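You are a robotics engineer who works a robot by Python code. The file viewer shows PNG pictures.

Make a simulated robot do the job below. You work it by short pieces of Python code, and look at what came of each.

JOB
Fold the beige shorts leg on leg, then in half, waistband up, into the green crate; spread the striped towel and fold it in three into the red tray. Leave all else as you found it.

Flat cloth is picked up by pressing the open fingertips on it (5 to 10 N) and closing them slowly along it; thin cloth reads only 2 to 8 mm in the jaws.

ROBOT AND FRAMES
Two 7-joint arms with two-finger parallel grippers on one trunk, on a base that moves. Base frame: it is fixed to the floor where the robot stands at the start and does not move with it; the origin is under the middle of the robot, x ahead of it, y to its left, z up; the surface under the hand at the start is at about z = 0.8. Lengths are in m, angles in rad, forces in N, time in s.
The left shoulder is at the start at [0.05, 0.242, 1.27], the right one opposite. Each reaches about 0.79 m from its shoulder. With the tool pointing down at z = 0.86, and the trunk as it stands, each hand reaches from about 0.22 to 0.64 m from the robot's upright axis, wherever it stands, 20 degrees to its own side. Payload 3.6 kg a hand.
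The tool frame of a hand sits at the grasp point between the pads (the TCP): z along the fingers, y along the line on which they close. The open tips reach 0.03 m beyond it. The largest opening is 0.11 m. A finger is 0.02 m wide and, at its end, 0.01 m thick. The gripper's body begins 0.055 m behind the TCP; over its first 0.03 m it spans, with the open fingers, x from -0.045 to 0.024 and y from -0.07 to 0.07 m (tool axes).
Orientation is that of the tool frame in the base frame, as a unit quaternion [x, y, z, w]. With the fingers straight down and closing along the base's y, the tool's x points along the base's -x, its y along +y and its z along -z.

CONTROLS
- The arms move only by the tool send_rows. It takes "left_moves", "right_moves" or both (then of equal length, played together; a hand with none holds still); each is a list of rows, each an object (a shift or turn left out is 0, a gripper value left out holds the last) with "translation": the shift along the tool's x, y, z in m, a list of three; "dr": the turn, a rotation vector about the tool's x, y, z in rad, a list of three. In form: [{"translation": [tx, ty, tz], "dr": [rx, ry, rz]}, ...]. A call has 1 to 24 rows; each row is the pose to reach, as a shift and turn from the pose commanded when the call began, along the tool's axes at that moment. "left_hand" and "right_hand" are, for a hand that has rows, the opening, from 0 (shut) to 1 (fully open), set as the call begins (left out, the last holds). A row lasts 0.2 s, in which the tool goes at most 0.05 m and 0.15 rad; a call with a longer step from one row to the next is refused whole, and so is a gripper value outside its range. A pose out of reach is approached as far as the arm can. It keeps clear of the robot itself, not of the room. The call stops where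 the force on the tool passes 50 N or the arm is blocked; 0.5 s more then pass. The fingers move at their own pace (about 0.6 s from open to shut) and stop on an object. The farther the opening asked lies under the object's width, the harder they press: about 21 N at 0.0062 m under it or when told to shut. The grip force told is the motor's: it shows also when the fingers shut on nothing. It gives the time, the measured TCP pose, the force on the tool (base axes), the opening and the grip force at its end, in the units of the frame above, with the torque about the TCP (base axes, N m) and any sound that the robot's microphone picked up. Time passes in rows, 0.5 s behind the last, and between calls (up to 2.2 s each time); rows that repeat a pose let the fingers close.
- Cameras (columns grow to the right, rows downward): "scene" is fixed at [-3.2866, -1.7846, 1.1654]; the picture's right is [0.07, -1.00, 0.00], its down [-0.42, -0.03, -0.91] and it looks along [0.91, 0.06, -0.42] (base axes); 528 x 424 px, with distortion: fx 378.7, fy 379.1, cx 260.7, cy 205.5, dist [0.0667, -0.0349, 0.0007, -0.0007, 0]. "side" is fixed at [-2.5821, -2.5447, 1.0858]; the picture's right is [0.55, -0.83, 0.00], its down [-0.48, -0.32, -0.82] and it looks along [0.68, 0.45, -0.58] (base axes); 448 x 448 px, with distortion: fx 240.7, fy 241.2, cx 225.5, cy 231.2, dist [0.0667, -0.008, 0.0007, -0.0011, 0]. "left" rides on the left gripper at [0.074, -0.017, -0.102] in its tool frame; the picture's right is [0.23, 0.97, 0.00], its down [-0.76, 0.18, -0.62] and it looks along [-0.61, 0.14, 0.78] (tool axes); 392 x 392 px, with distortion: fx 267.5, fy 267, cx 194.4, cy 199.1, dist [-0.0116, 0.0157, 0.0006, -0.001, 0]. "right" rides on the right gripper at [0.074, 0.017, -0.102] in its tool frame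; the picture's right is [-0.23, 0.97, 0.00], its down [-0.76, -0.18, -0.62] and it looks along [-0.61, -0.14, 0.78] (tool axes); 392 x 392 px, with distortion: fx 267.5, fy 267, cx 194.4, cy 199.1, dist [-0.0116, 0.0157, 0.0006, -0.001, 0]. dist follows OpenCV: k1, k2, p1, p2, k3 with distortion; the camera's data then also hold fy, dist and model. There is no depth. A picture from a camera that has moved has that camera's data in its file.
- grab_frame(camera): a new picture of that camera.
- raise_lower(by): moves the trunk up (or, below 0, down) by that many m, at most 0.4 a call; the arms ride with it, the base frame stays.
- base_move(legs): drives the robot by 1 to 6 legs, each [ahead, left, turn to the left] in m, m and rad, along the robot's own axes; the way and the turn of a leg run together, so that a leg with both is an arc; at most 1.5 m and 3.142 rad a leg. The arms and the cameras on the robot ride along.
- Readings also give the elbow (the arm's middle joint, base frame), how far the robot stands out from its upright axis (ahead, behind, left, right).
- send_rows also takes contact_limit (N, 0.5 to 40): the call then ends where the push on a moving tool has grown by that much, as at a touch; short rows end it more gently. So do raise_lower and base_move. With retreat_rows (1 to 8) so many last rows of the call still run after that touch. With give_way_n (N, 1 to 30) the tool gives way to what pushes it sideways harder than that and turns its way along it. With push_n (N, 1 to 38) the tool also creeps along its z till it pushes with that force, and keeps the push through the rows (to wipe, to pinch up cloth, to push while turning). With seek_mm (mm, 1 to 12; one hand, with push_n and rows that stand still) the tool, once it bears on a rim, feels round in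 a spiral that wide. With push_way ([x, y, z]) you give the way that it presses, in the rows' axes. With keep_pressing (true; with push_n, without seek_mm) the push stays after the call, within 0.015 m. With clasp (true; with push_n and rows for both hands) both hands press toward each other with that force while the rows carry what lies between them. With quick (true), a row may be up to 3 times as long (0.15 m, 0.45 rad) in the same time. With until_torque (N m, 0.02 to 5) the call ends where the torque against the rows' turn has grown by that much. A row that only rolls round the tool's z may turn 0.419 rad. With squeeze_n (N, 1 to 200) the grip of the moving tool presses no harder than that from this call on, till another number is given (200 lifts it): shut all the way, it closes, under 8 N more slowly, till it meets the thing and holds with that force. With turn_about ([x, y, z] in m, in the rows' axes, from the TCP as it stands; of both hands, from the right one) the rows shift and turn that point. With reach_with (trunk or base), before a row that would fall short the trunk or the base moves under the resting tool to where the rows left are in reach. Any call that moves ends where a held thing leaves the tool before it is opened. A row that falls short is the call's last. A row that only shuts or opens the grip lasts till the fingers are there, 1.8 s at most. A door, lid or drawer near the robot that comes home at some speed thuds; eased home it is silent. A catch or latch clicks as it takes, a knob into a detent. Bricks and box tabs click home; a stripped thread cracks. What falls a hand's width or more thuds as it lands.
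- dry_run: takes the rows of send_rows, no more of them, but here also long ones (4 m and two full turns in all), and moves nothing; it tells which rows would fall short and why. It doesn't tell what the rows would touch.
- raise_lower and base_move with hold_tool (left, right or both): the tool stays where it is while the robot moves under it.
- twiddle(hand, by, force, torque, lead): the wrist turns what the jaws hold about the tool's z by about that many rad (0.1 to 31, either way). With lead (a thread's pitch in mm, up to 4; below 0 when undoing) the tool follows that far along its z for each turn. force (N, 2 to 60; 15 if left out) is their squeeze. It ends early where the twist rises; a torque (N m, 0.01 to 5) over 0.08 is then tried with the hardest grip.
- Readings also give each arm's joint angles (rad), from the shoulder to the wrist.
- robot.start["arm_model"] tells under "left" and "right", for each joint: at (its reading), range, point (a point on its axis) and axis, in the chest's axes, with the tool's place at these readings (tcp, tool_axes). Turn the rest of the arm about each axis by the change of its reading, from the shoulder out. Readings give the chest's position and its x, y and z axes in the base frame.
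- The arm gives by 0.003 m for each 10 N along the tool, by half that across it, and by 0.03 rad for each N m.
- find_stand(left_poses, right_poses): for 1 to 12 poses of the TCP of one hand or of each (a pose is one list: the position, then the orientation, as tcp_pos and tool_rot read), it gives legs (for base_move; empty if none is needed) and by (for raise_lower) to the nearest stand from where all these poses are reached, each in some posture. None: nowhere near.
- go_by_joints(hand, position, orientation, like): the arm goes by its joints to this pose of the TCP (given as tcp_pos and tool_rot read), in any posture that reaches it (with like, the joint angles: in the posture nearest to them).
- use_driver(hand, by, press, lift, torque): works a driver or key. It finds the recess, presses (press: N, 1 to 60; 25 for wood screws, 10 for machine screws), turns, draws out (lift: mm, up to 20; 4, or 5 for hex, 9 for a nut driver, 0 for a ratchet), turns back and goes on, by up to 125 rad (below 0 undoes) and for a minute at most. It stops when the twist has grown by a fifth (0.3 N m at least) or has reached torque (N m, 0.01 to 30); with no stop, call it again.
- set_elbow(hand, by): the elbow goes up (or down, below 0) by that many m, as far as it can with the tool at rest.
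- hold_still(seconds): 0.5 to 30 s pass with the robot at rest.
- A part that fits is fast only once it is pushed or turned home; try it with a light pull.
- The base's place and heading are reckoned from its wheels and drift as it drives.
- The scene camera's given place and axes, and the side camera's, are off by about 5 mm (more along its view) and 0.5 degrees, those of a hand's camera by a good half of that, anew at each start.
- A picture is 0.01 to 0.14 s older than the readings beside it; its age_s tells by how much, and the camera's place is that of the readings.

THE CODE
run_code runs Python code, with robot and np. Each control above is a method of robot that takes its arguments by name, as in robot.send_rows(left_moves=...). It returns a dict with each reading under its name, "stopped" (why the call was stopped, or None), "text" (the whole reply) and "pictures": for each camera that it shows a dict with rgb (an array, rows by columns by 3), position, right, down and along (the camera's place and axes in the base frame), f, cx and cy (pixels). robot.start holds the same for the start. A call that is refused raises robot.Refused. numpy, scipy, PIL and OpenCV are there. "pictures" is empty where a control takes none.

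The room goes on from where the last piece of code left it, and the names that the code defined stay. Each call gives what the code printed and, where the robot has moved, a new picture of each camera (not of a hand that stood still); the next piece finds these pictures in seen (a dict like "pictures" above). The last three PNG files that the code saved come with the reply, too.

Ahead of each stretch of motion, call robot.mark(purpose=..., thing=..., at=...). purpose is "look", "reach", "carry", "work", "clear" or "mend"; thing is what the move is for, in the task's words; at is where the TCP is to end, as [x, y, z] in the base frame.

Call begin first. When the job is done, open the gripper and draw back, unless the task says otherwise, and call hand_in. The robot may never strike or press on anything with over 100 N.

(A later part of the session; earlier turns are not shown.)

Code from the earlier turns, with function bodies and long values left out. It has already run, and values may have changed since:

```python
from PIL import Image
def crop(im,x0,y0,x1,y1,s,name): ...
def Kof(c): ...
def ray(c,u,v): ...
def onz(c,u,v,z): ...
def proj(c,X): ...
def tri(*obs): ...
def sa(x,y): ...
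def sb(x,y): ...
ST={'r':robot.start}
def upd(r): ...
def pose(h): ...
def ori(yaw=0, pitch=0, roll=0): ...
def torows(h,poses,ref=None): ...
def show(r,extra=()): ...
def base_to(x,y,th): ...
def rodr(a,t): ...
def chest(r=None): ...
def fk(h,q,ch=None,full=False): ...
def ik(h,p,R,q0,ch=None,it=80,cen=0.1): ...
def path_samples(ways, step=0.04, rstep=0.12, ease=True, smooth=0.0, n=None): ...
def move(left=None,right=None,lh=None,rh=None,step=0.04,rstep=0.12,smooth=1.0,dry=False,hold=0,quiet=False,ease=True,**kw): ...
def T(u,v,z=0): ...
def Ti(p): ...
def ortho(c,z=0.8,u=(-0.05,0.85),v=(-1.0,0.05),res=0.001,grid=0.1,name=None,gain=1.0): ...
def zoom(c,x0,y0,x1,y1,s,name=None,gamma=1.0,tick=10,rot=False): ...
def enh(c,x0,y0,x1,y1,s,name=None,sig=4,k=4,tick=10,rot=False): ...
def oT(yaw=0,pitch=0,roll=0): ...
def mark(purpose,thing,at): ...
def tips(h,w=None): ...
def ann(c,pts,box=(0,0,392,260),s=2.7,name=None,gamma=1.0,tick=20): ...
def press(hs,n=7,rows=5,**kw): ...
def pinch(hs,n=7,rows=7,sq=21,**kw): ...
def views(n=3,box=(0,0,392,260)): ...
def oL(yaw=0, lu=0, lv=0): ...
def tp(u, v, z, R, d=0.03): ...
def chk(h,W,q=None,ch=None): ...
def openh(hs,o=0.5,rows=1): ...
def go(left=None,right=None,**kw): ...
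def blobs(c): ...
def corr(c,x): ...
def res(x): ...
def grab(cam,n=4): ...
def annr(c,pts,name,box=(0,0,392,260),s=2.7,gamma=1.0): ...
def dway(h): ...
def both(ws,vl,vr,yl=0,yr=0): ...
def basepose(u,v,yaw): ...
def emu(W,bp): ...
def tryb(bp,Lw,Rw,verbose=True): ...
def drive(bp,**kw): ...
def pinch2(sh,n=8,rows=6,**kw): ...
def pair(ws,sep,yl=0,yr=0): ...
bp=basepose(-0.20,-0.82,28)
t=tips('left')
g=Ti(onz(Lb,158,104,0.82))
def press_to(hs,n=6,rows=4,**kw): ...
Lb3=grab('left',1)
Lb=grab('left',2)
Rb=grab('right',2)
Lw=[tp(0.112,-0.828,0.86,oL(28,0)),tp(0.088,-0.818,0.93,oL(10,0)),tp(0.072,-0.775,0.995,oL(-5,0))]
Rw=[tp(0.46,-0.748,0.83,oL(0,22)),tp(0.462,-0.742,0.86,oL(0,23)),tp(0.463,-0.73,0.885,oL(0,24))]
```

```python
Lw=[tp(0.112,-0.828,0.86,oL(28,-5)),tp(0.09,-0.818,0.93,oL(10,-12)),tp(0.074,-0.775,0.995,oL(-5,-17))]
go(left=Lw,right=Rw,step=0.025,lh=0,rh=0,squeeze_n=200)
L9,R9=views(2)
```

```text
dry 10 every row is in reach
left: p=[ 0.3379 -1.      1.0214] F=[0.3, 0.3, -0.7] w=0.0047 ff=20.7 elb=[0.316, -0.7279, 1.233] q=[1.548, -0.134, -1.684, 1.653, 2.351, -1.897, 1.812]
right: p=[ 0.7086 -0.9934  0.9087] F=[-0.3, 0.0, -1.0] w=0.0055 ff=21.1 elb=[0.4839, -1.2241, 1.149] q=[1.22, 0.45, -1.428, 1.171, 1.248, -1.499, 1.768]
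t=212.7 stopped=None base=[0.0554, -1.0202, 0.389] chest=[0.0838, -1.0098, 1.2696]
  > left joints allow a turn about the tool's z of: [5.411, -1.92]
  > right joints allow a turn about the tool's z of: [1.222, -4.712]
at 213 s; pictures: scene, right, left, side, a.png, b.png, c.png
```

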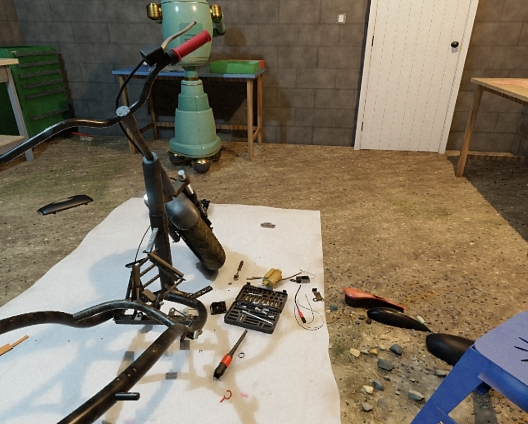

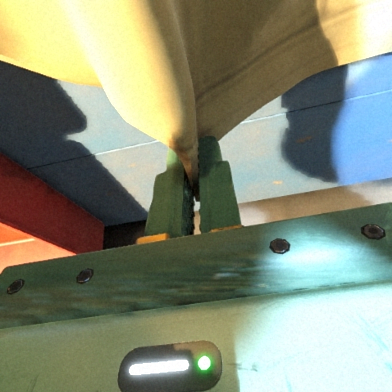

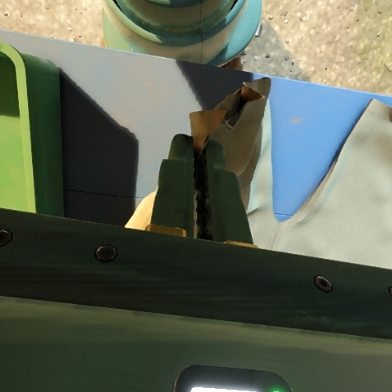

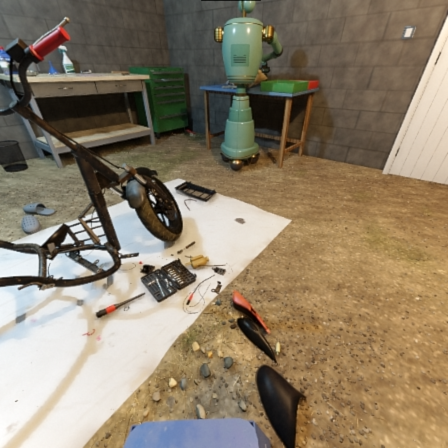

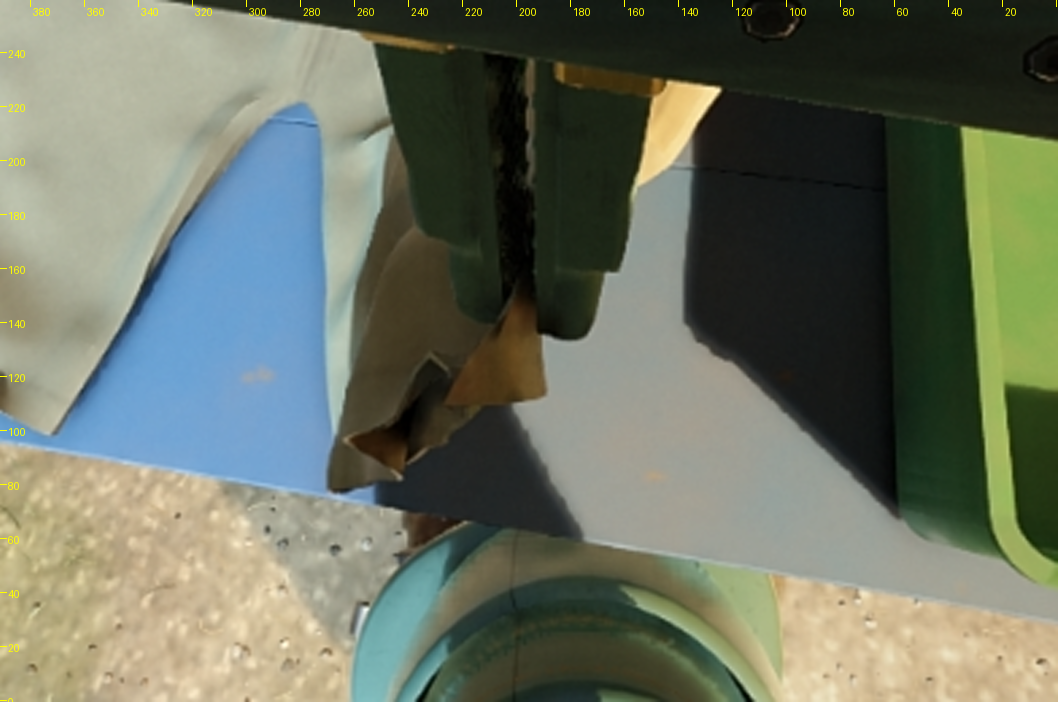

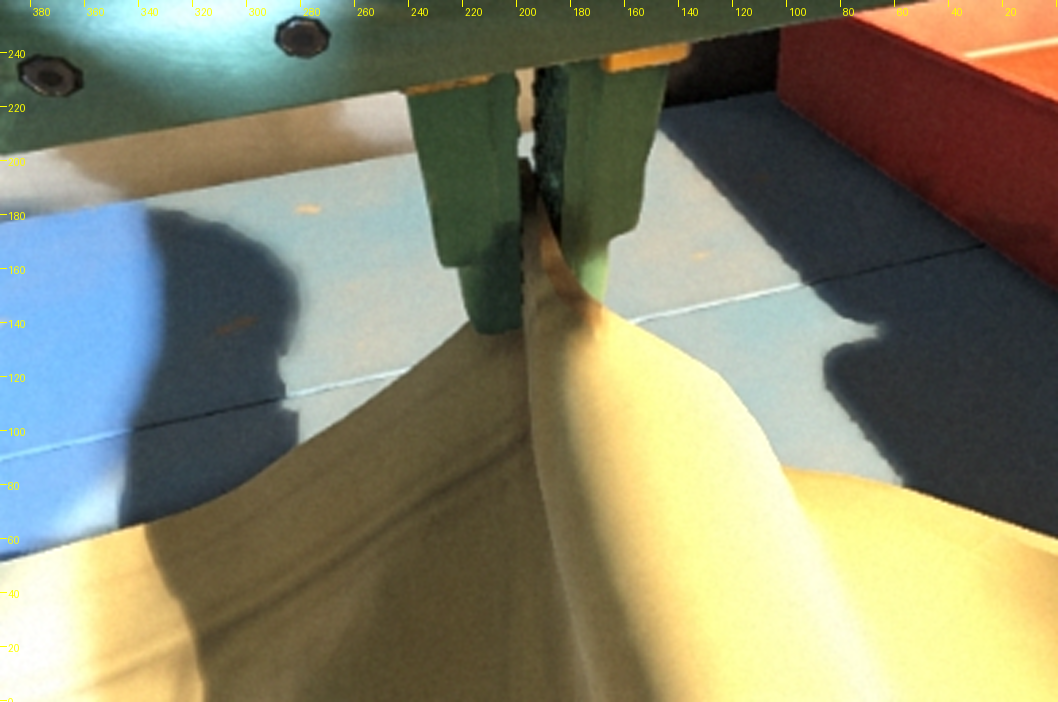

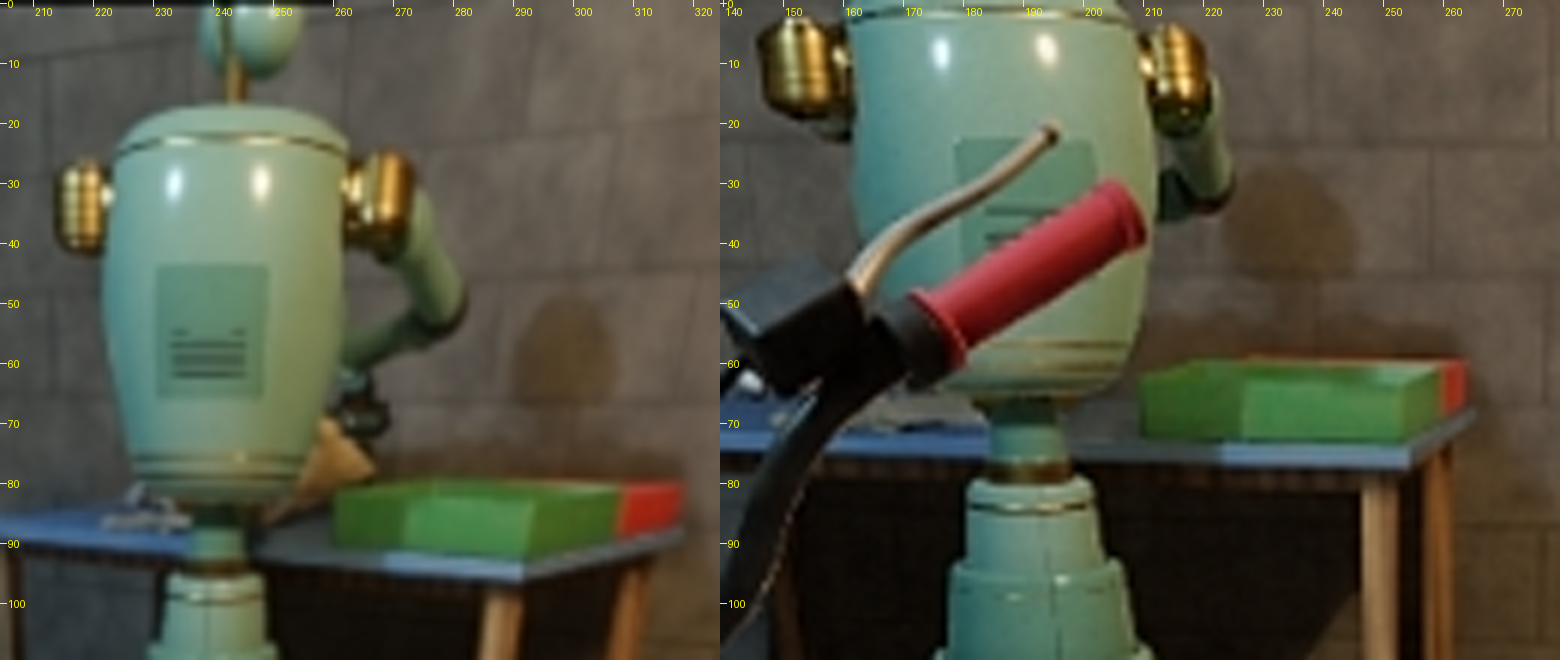

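```python
drive(basepose(-0.196,-0.59,28))
for h in ('left','right'): print(h,Ti(tips(h,0)[0]))
L9,R9=views(2)
a=ortho(L9,u=(-0.02,0.35),v=(-0.7,-0.25),res=0.0007,z=0.805,grid=0.05);b=ortho(R9,u=(0.3,0.67),v=(-0.7,-0.25),res=0.0007,z=0.812,grid=0.05)
w=Image.new('RGB',(a.width*2,a.height));w.paste(a,(0,0));w.paste(b,(a.width,0));w.save('c.png')
```

```text
left: p=[ 0.359  -0.7693  1.0207] F=[0.1, -0.4, -0.3] w=0.0047 ff=21.0 elb=[0.336, -0.495, 1.2319] q=[1.545, -0.131, -1.682, 1.656, 2.346, -1.894, 1.812]
right: p=[ 0.73   -0.7611  0.9087] F=[-0.3, -0.4, -0.8] w=0.0055 ff=21.1 elb=[0.506, -0.9918, 1.1492] q=[1.22, 0.45, -1.428, 1.171, 1.246, -1.497, 1.768]
t=215.1 stopped=None base=[0.077, -0.7884, 0.399] chest=[0.1056, -0.78, 1.2697]
base in table [-0.1975 -0.5889] 28.561016025719848
left [ 0.0725 -0.5421  0.992 ]
right [ 0.4618 -0.4973  0.8813]
at 216 s; pictures: scene, right, left, side, a.png, b.png, c.png
```

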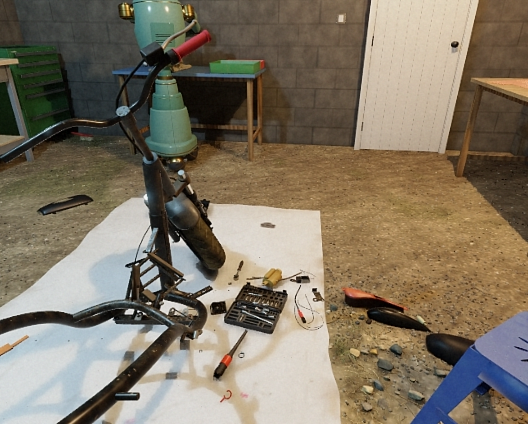

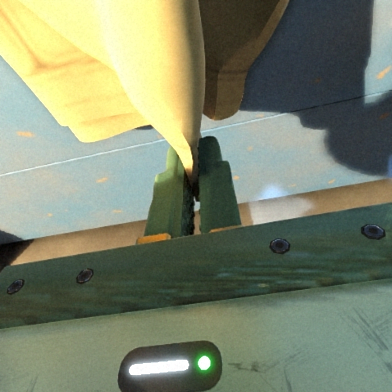

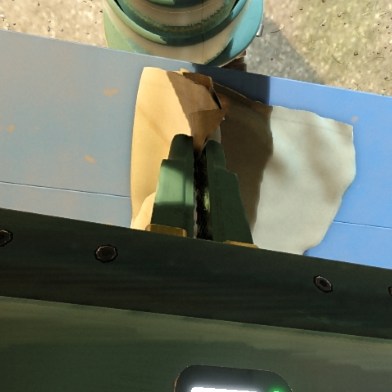

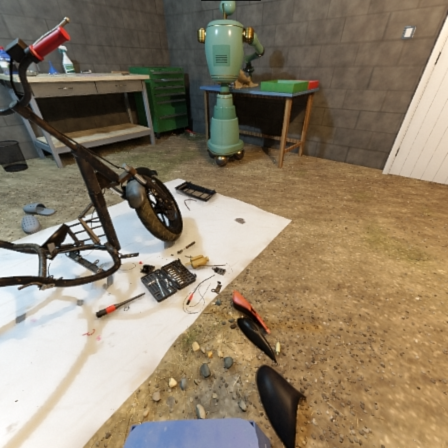

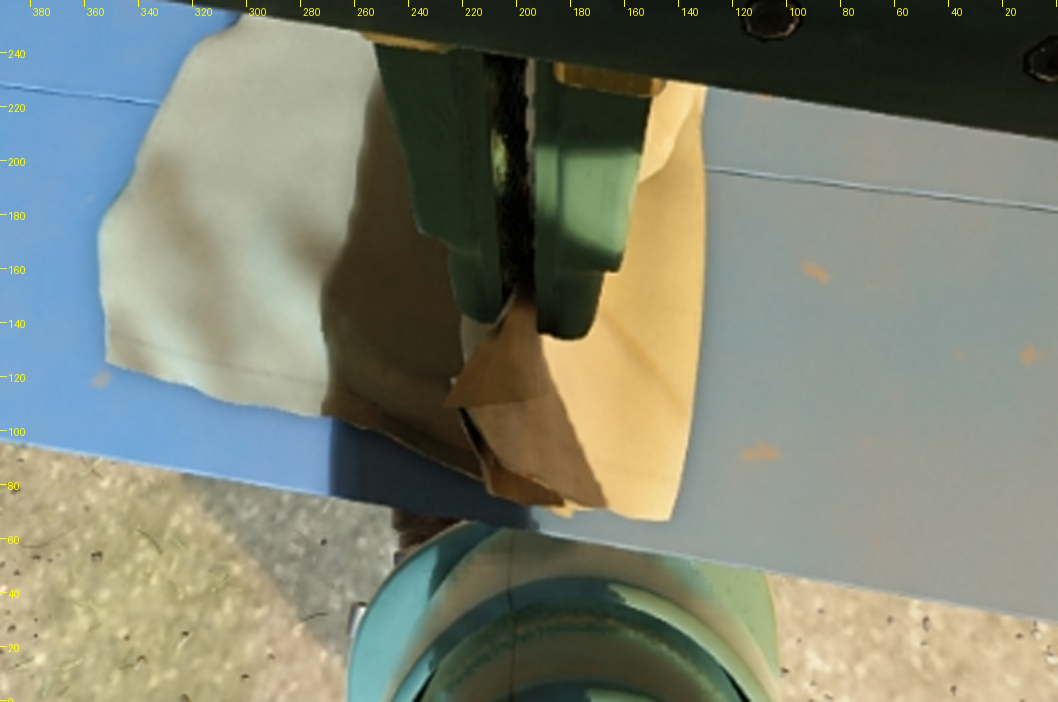

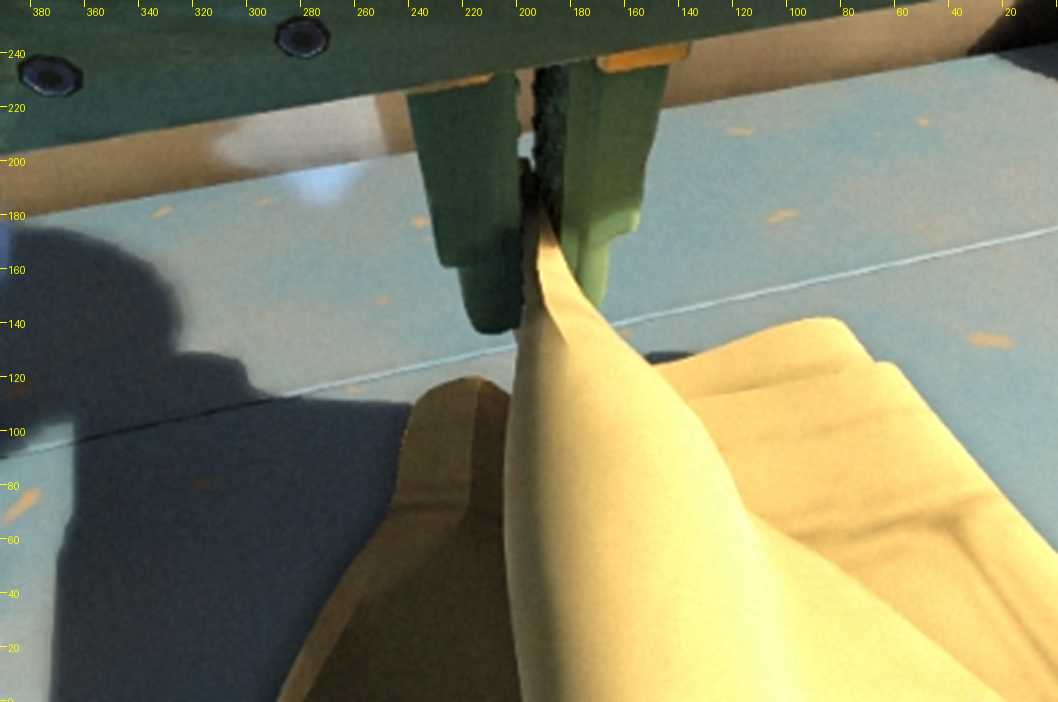

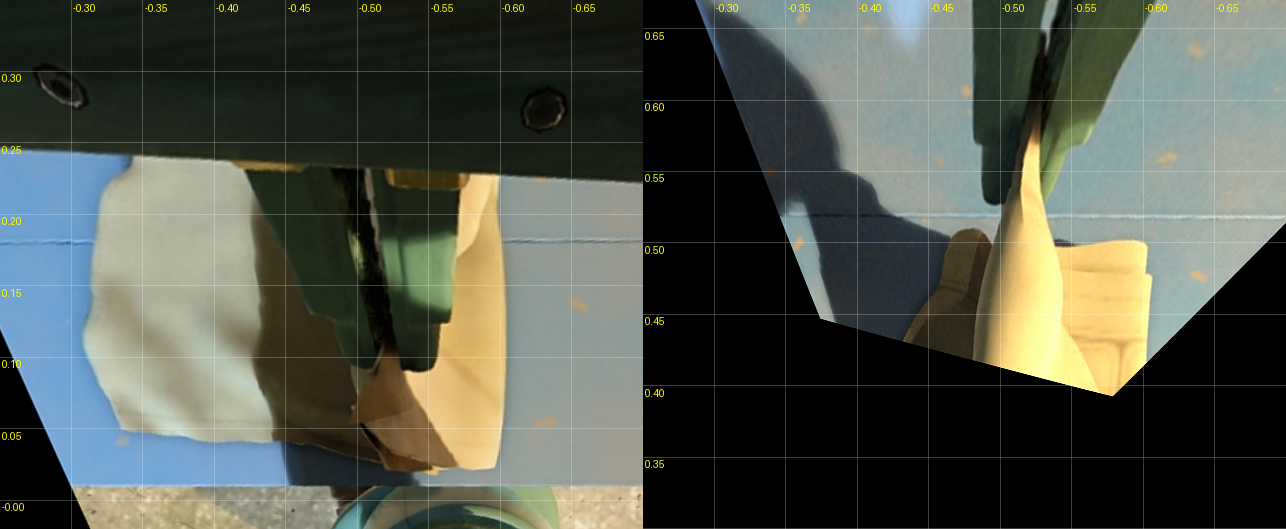

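```python
Lw=[tp(0.068,-0.45,0.96,oL(-3,-12,-14)),tp(0.064,-0.37,0.885,oL(-3,-7,-30)),tp(0.064,-0.338,0.826,oL(-3,-3,-40))]
for lv,lu in ((-28,30),(-22,30),(-16,30),(-10,28)):
    Rw=[tp(0.464,-0.485,0.872,oL(0,26,lv*0.4)),tp(0.467,-0.472,0.85,oL(0,lu,lv*0.8)),tp(0.468,-0.466,0.828,oL(0,lu,lv))]
    r=move(left=Lw,right=Rw,step=0.025,dry=True)
    if 'every row' in r['text']: break
print(lv)
go(left=Lw,right=Rw,step=0.025)
L9,R9=views(2)
```

```text
dry 13 right hand would fall short: row 10, 11, 12, 13 (row 10: the arm is stretched; short by 0.006 m and 0.035 rad; the last pose is in reach with the trunk moved by -0.15 m; with reach_with the robot looks for a place from which the rows are in reach)
dry 13 right hand would fall short: row 12, 13 (row 12: the arm is stretched; short by 0.01 m and 0.035 rad; the last pose is in reach with the trunk moved by -0.1 m; with reach_with the robot looks for a place from which the rows are in reach)
dry 13 every row is in reach
-16
dry 13 every row is in reach
left: p=[ 0.3651 -0.5446  0.8486] F=[0.2, -0.4, 0.2] w=0.0044 ff=20.9 elb=[0.1289, -0.32, 1.0789] q=[0.81, 0.672, -1.251, 1.567, 2.053, -1.417, 0.499]
right: p=[ 0.7369 -0.7222  0.8531] F=[0.1, -0.5, 0.0] w=0.0055 ff=20.4 elb=[0.4519, -0.84, 1.132] q=[1.192, -0.072, -1.532, 0.333, 1.077, -1.363, 1.595]
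t=219.1 stopped=None base=[0.077, -0.7888, 0.399] chest=[0.1054, -0.7794, 1.2702]
  > left joints allow a turn about the tool's z of: [3.665, -3.142]
  > right joints allow a turn about the tool's z of: [1.571, -4.538]
at 220 s; pictures: scene, right, left, side, a.png, b.png, c.png
```

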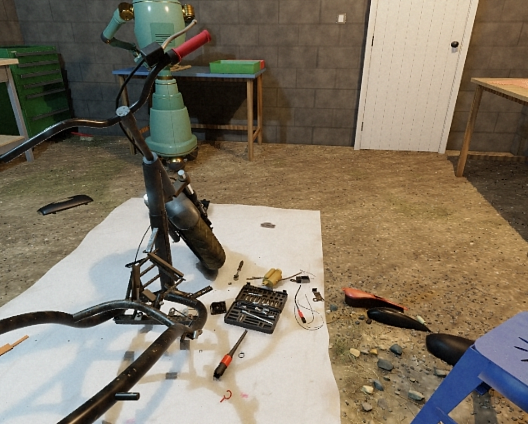

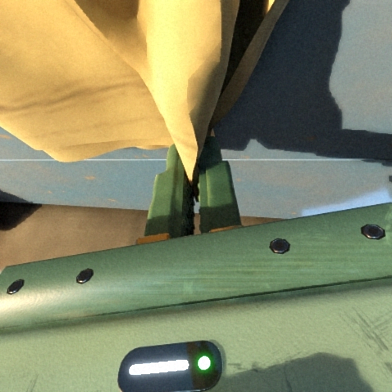

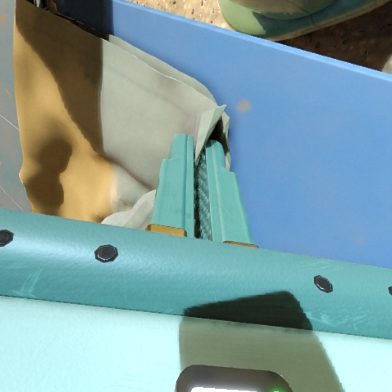

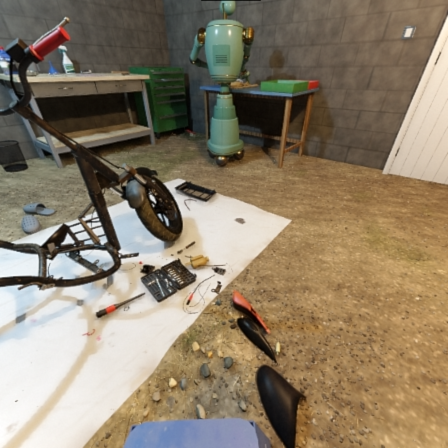

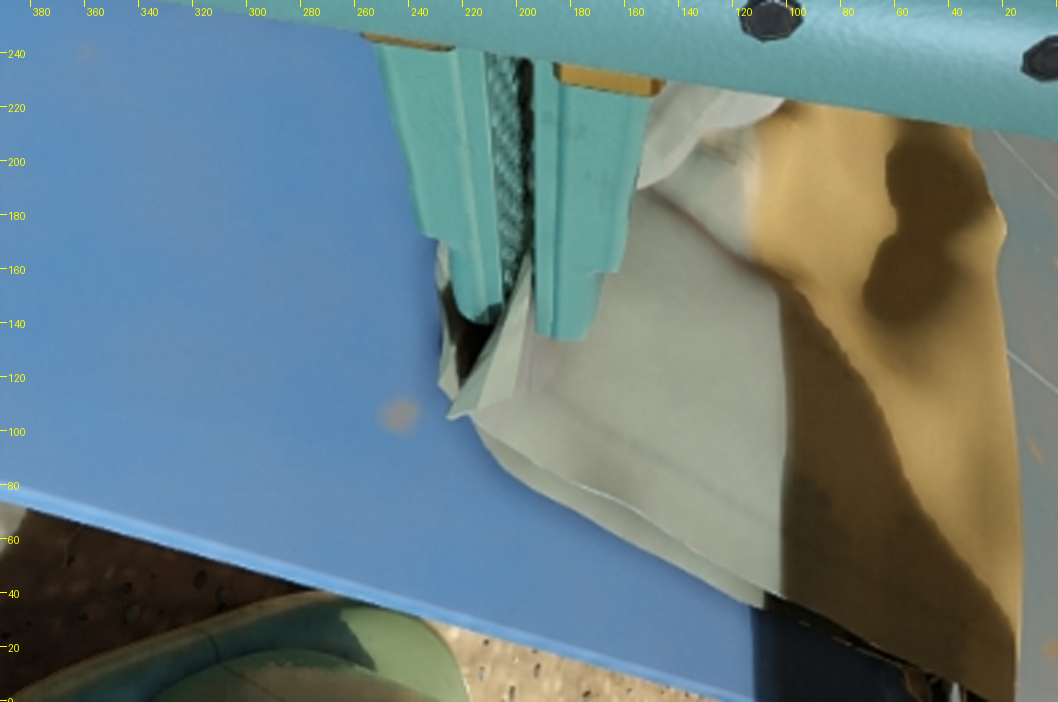

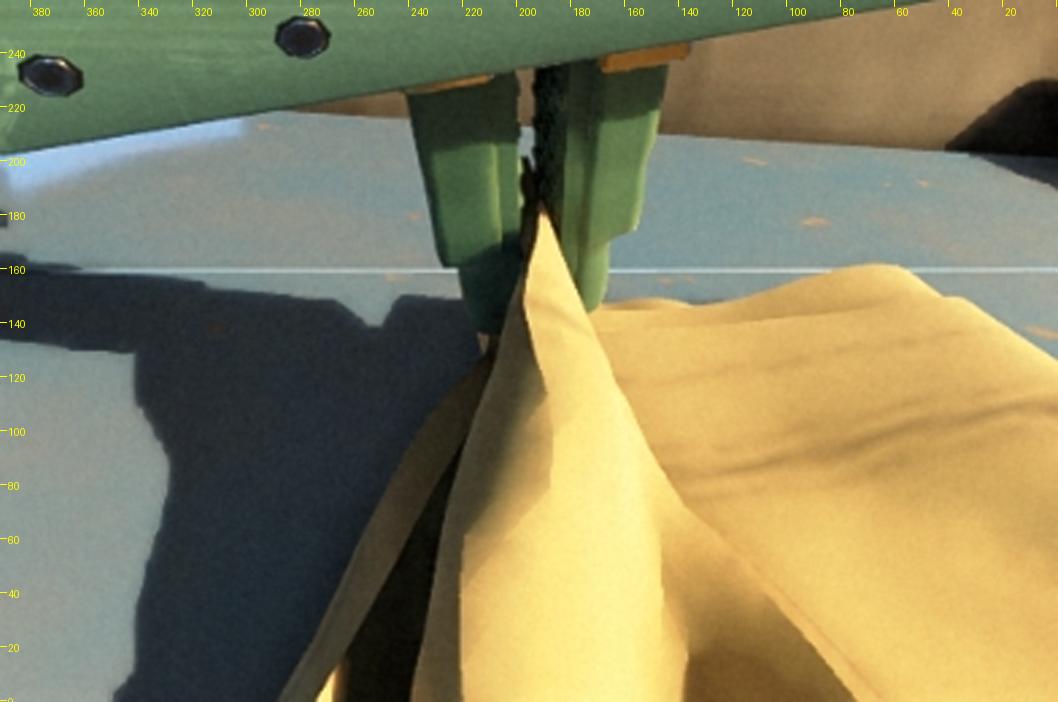

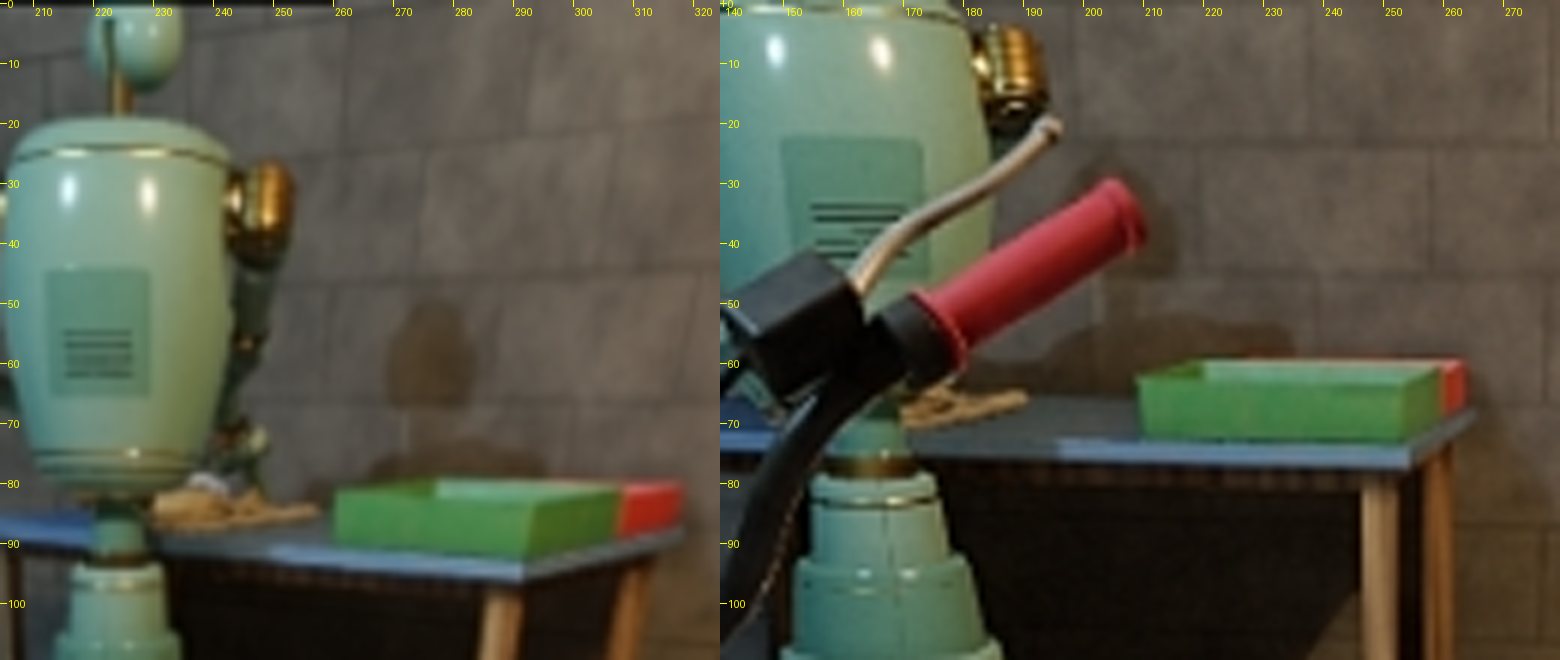

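```python
Lw=[tp(0.064,-0.31,0.835,oL(-3,-3,-38)),tp(0.075,-0.285,0.88,oL(-3,-3,-30)),(T(0.13,-0.29,1.05),oL(10,-3,-8)),(T(0.13,-0.29,1.15),oL(14,-5,0))]
Rw=[tp(0.466,-0.435,0.833,oL(0,29,-6)),tp(0.455,-0.415,0.88,oL(0,27,2)),(T(0.30,-0.50,1.06),oL(25,8,2)),(T(0.24,-0.55,1.15),oL(40,-5,0))]
r=move(left=Lw,right=Rw,dry=True)
if 'every row' in r['text']:
    mark('clear','beige shorts',Lw[-1][0])
    openh(['left','right'],0.25)
    move(left=Lw,right=Rw,step=0.035)
    mark('reach','beige shorts, mid-length',T(0.27,-0.40,0.9))
    drive(basepose(-0.24,-0.47,0))
    La=grab('left',6);Ra=grab('right',6)
    ortho(La,name='a.png',u=(-0.05,0.6),v=(-0.8,-0.15),res=0.0007,z=0.812,grid=0.05);ortho(Ra,name='b.png',u=(-0.05,0.6),v=(-0.8,-0.15),res=0.0007,z=0.812,grid=0.05)
```

```text
dry 13 every row is in reach
left: p=[ 0.4323 -0.5231  1.1505] F=[0.1, 0.1, 0.2] w=0.0276 ff=0.1 elb=[0.241, -0.3221, 1.3168] q=[1.831, 0.51, -1.56, 1.777, 2.506, -2.08, 1.726]
right: p=[ 0.516  -0.7927  1.1499] F=[-0.2, -0.7, 0.0] w=0.0273 ff=0.0 elb=[0.5182, -1.079, 1.286] q=[1.714, 0.763, -1.401, 1.977, 2.522, -2.149, 1.784]
t=223.6 stopped=None base=[0.077, -0.7887, 0.399] chest=[0.1057, -0.7789, 1.2685]
  > left joints allow a turn about the tool's z of: [5.236, -2.094]
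  > right joints allow a turn about the tool's z of: [2.094, -5.236]
left: p=[ 0.4881 -0.6044  1.1502] F=[0.1, 0.1, 0.2] w=0.0276 ff=0.0 elb=[0.4161, -0.3381, 1.3188] q=[1.836, 0.504, -1.567, 1.772, 2.51, -2.086, 1.728]
right: p=[ 0.432  -0.8806  1.1505] F=[0.2, -0.4, -0.3] w=0.0273 ff=0.1 elb=[0.297, -1.1332, 1.287] q=[1.716, 0.761, -1.403, 1.976, 2.525, -2.149, 1.785]
t=225.4 stopped=None base=[0.0445, -0.6703, -0.099] chest=[0.0785, -0.672, 1.2686]
base in table [-0.2416 -0.4746] 0.027717828204849852
at 225 s; pictures: scene, right, left, side, a.png, b.png
```

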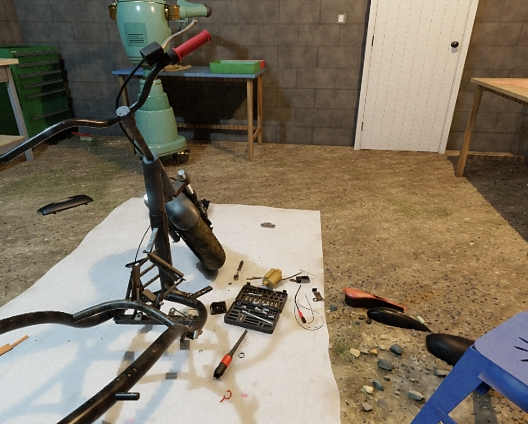

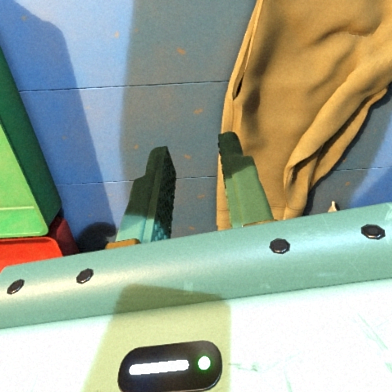

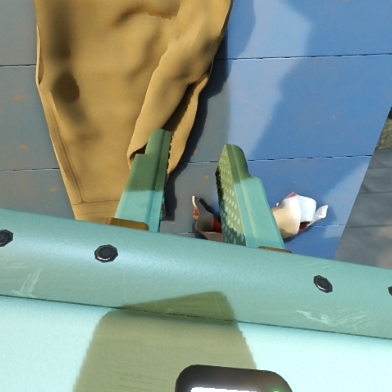

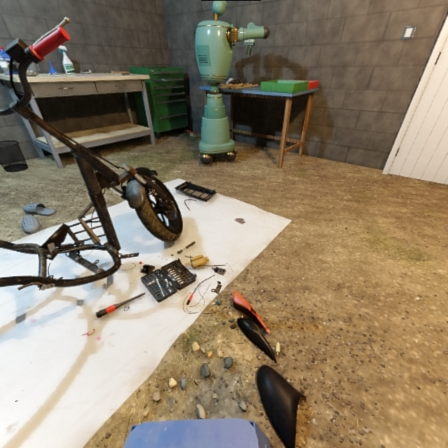

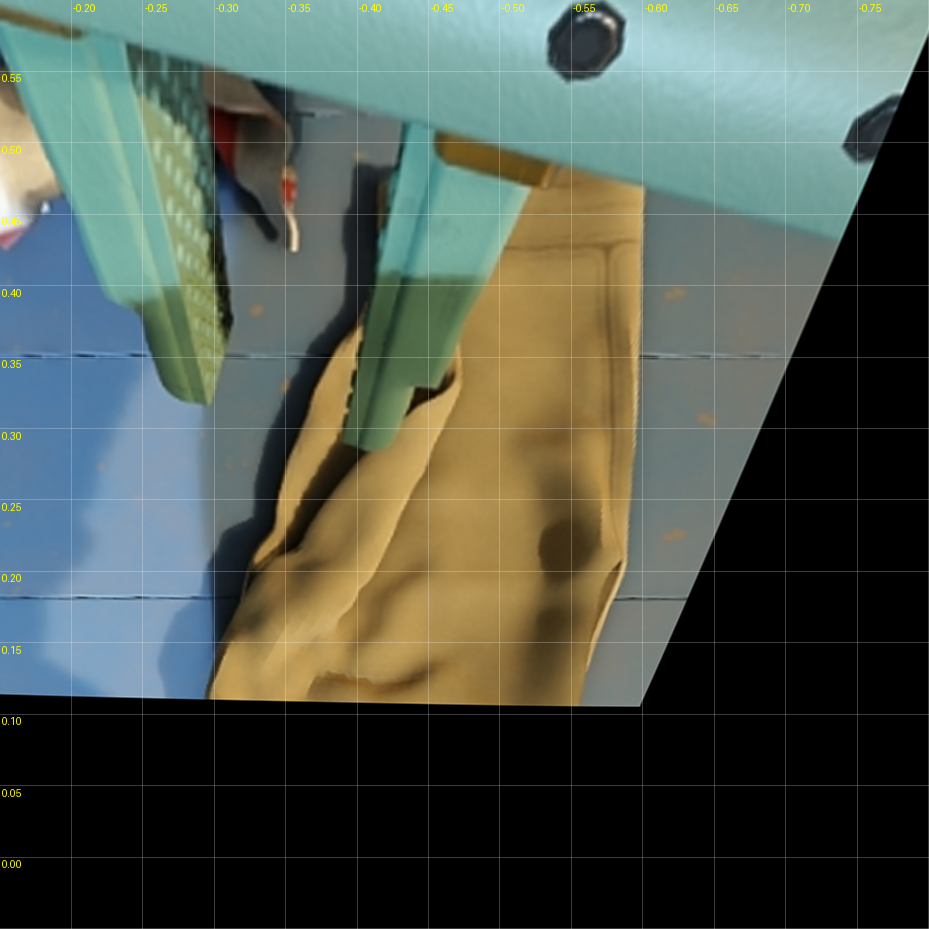

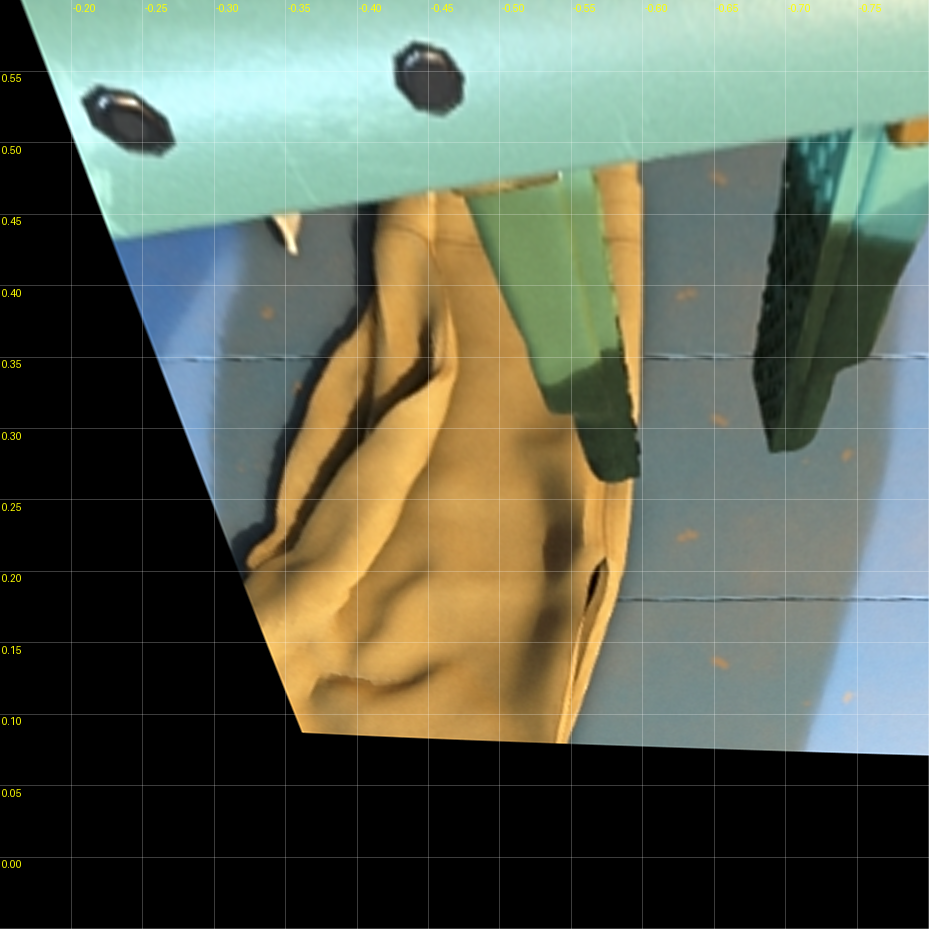

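```python
Lw=[tp(0.24,-0.44,1.0,oL(-65,2)),tp(0.272,-0.478,0.865,oL(-110,4)),tp(0.275,-0.476,0.813,oL(-112,4))]
Rw=[(T(0.21,-0.665,1.12),oL(45,0)),(T(0.255,-0.675,1.09),oL(82,2)),(T(0.26,-0.675,1.08),oL(88,2))]
L2=[tp(0.298,-0.42,0.814,oL(-112,4)),tp(0.31,-0.38,0.819,oL(-110,4)),tp(0.318,-0.345,0.828,oL(-108,4))]
move(left=Lw+L2,right=Rw+Rw[-1:]*3,dry=True,rstep=0.14)
mark('work','beige shorts: smooth the side seam out',L2[-1][0])
go(left=Lw,right=Rw,lh=0.7,rh=0.9,rstep=0.14)
Lb=grab('left',2);annr(Lb,[],'c.png')
if ST['r']['left_ft_force'][2]<2.5:
    go(left=L2,step=0.018)
Lb=grab('left',3);Rb=grab('right',4)
annr(Lb,[],'a.png');annr(Rb,[],'b.png')
```

```text
dry 18 every row is in reach
dry 15 every row is in reach
left: p=[ 0.5557 -0.7219  0.8429] F=[0.3, 0.0, 0.9] w=0.0767 ff=0.1 elb=[0.3769, -0.4919, 1.0961] q=[1.047, -0.016, -1.312, 0.939, 1.367, -1.639, -0.525]
right: p=[ 0.5239 -0.9191  1.0802] F=[-0.2, -0.4, -0.3] w=0.0991 ff=0.1 elb=[0.3099, -1.098, 1.1781] q=[1.255, 0.611, -0.991, 1.682, 2.187, -2.461, 0.323]
t=228.9 stopped=None base=[0.0445, -0.6706, -0.097] chest=[0.0776, -0.6723, 1.2695]
  > left joints allow a turn about the tool's z of: [2.443, -3.665]
  > right joints allow a turn about the tool's z of: [2.967, -3.491]
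dry 9 every row is in reach
left: p=[ 0.6124 -0.5967  0.8578] F=[0.2, 0.1, 0.4] w=0.0767 ff=0.1 elb=[0.3869, -0.406, 1.1039] q=[1.061, 0.262, -1.213, 1.04, 1.436, -1.646, -0.67]
right: p=[ 0.5236 -0.9192  1.0797] F=[-0.1, 0.0, -0.2] w=0.0991 ff=0.0 elb=[0.3101, -1.099, 1.177] q=[1.251, 0.613, -0.99, 1.686, 2.185, -2.457, 0.323]
t=231.0 stopped=None base=[0.0445, -0.6706, -0.097] chest=[0.0779, -0.6719, 1.2695]
  > left joints allow a turn about the tool's z of: [2.269, -3.665]
at 231 s; pictures: scene, right, left, side, c.png, a.png, b.png
```

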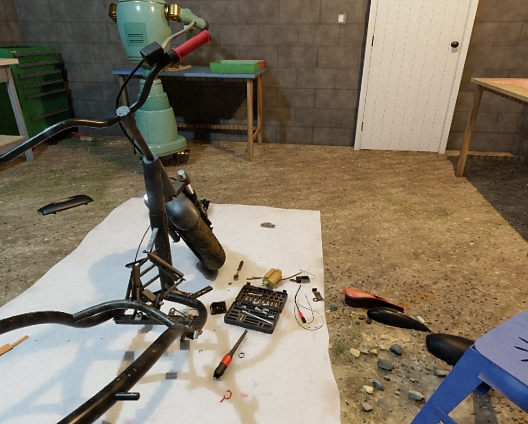

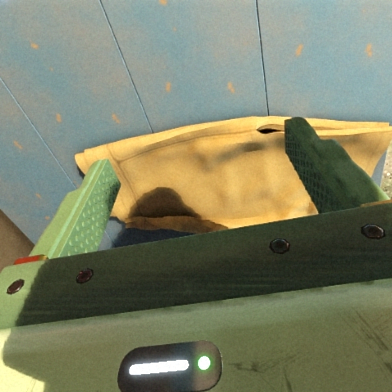

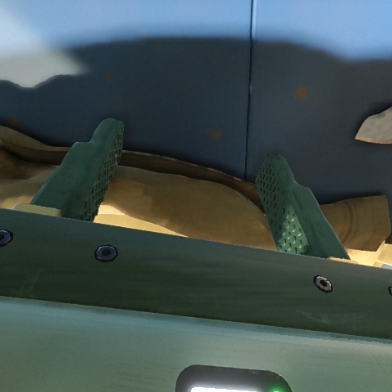

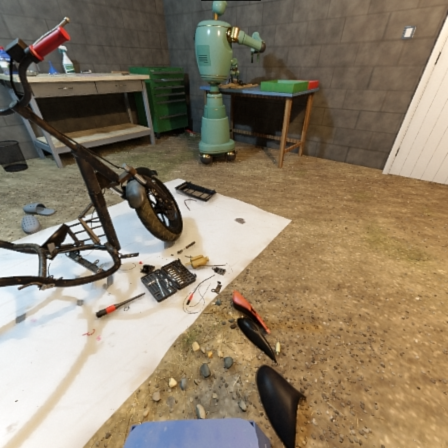

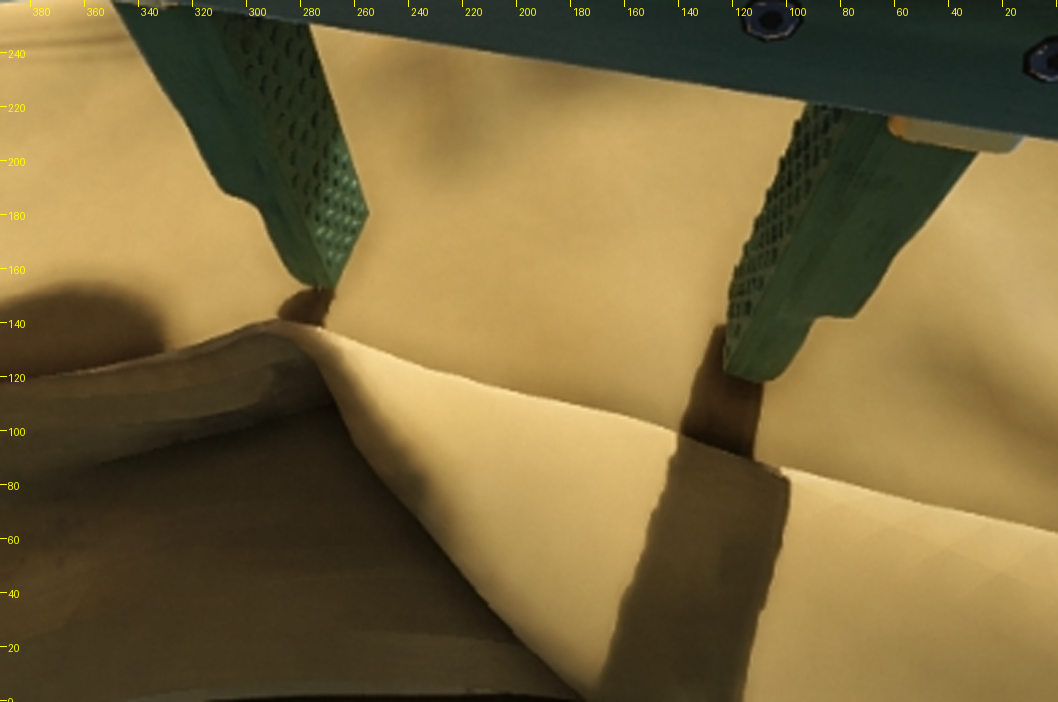

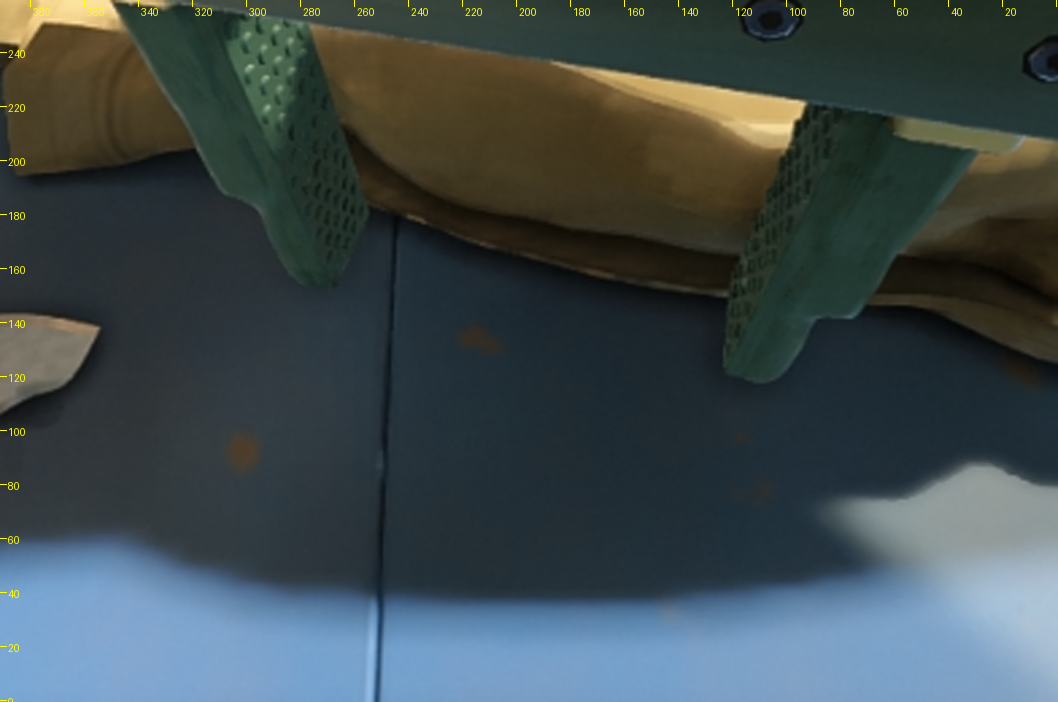

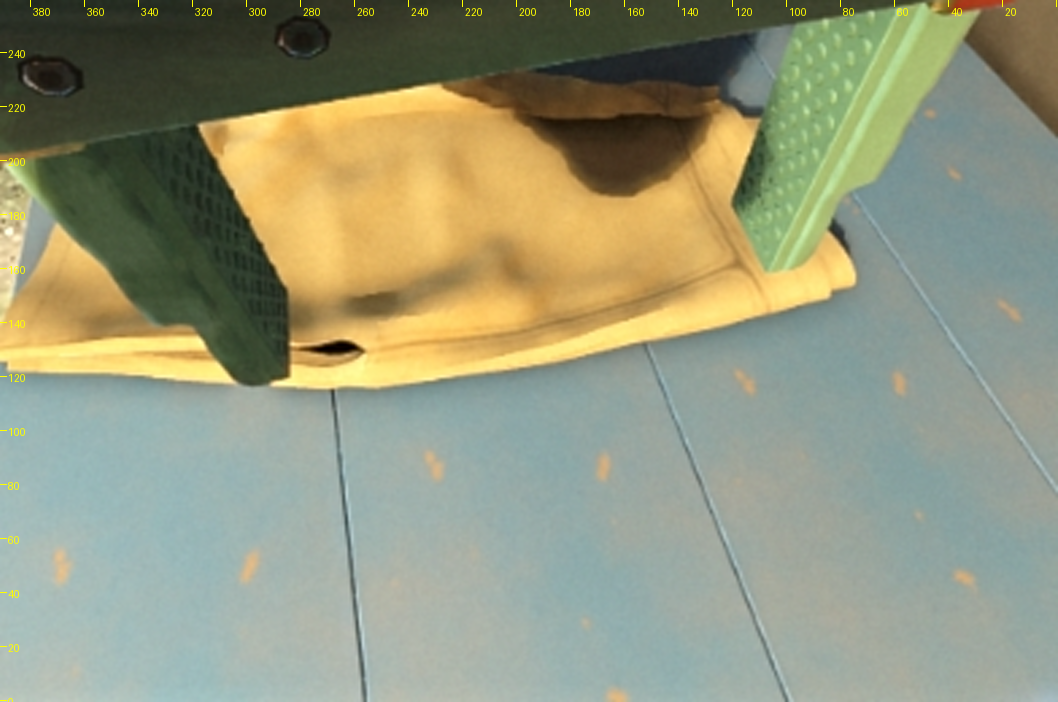

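```python
Lw=[tp(0.31,-0.335,0.86,oL(-104,3)),tp(0.285,-0.36,0.90,oL(-95,0)),tp(0.268,-0.388,0.89,oL(-90,0))]
Rw=[tp(0.262,-0.64,1.0,oL(89,1)),tp(0.266,-0.585,0.93,oL(90,0)),tp(0.268,-0.56,0.89,oL(90,0))]
move(left=Lw+[tp(0.268,-0.388,0.80,oL(-90,0))],right=Rw+[tp(0.268,-0.56,0.80,oL(90,0))],dry=True)
mark('reach','beige shorts, mid-length',T(0.268,-0.388,0.835))
go(left=Lw,right=Rw,lh=0.95,rh=0.95)
Lb=grab('left',4);Rb=grab('right',4)
t=tips('left');t[:,2]=0.81;annr(Lb,t,'a.png',gamma=0.8);t=tips('right');t[:,2]=0.81;annr(Rb,t,'b.png')
```

```text
dry 9 every row is in reach
dry 6 every row is in reach
left: p=[ 0.5593 -0.6352  0.92  ] F=[0.3, 0.2, 0.6] w=0.1048 ff=0.0 elb=[0.3959, -0.396, 1.12] q=[1.126, 0.298, -1.253, 1.344, 1.672, -1.93, 0.021]
right: p=[ 0.5433 -0.8057  0.9205] F=[0.2, -0.4, -0.1] w=0.104 ff=0.0 elb=[0.315, -0.982, 1.079] q=[0.949, 0.211, -0.948, 1.342, 1.552, -2.178, 0.021]
t=233.1 stopped=None base=[0.0445, -0.6706, -0.097] chest=[0.0782, -0.6723, 1.2687]
  > left joints allow a turn about the tool's z of: [2.967, -2.967]
  > right joints allow a turn about the tool's z of: [2.967, -2.967]
at 233 s; pictures: scene, right, left, side, a.png, b.png
```

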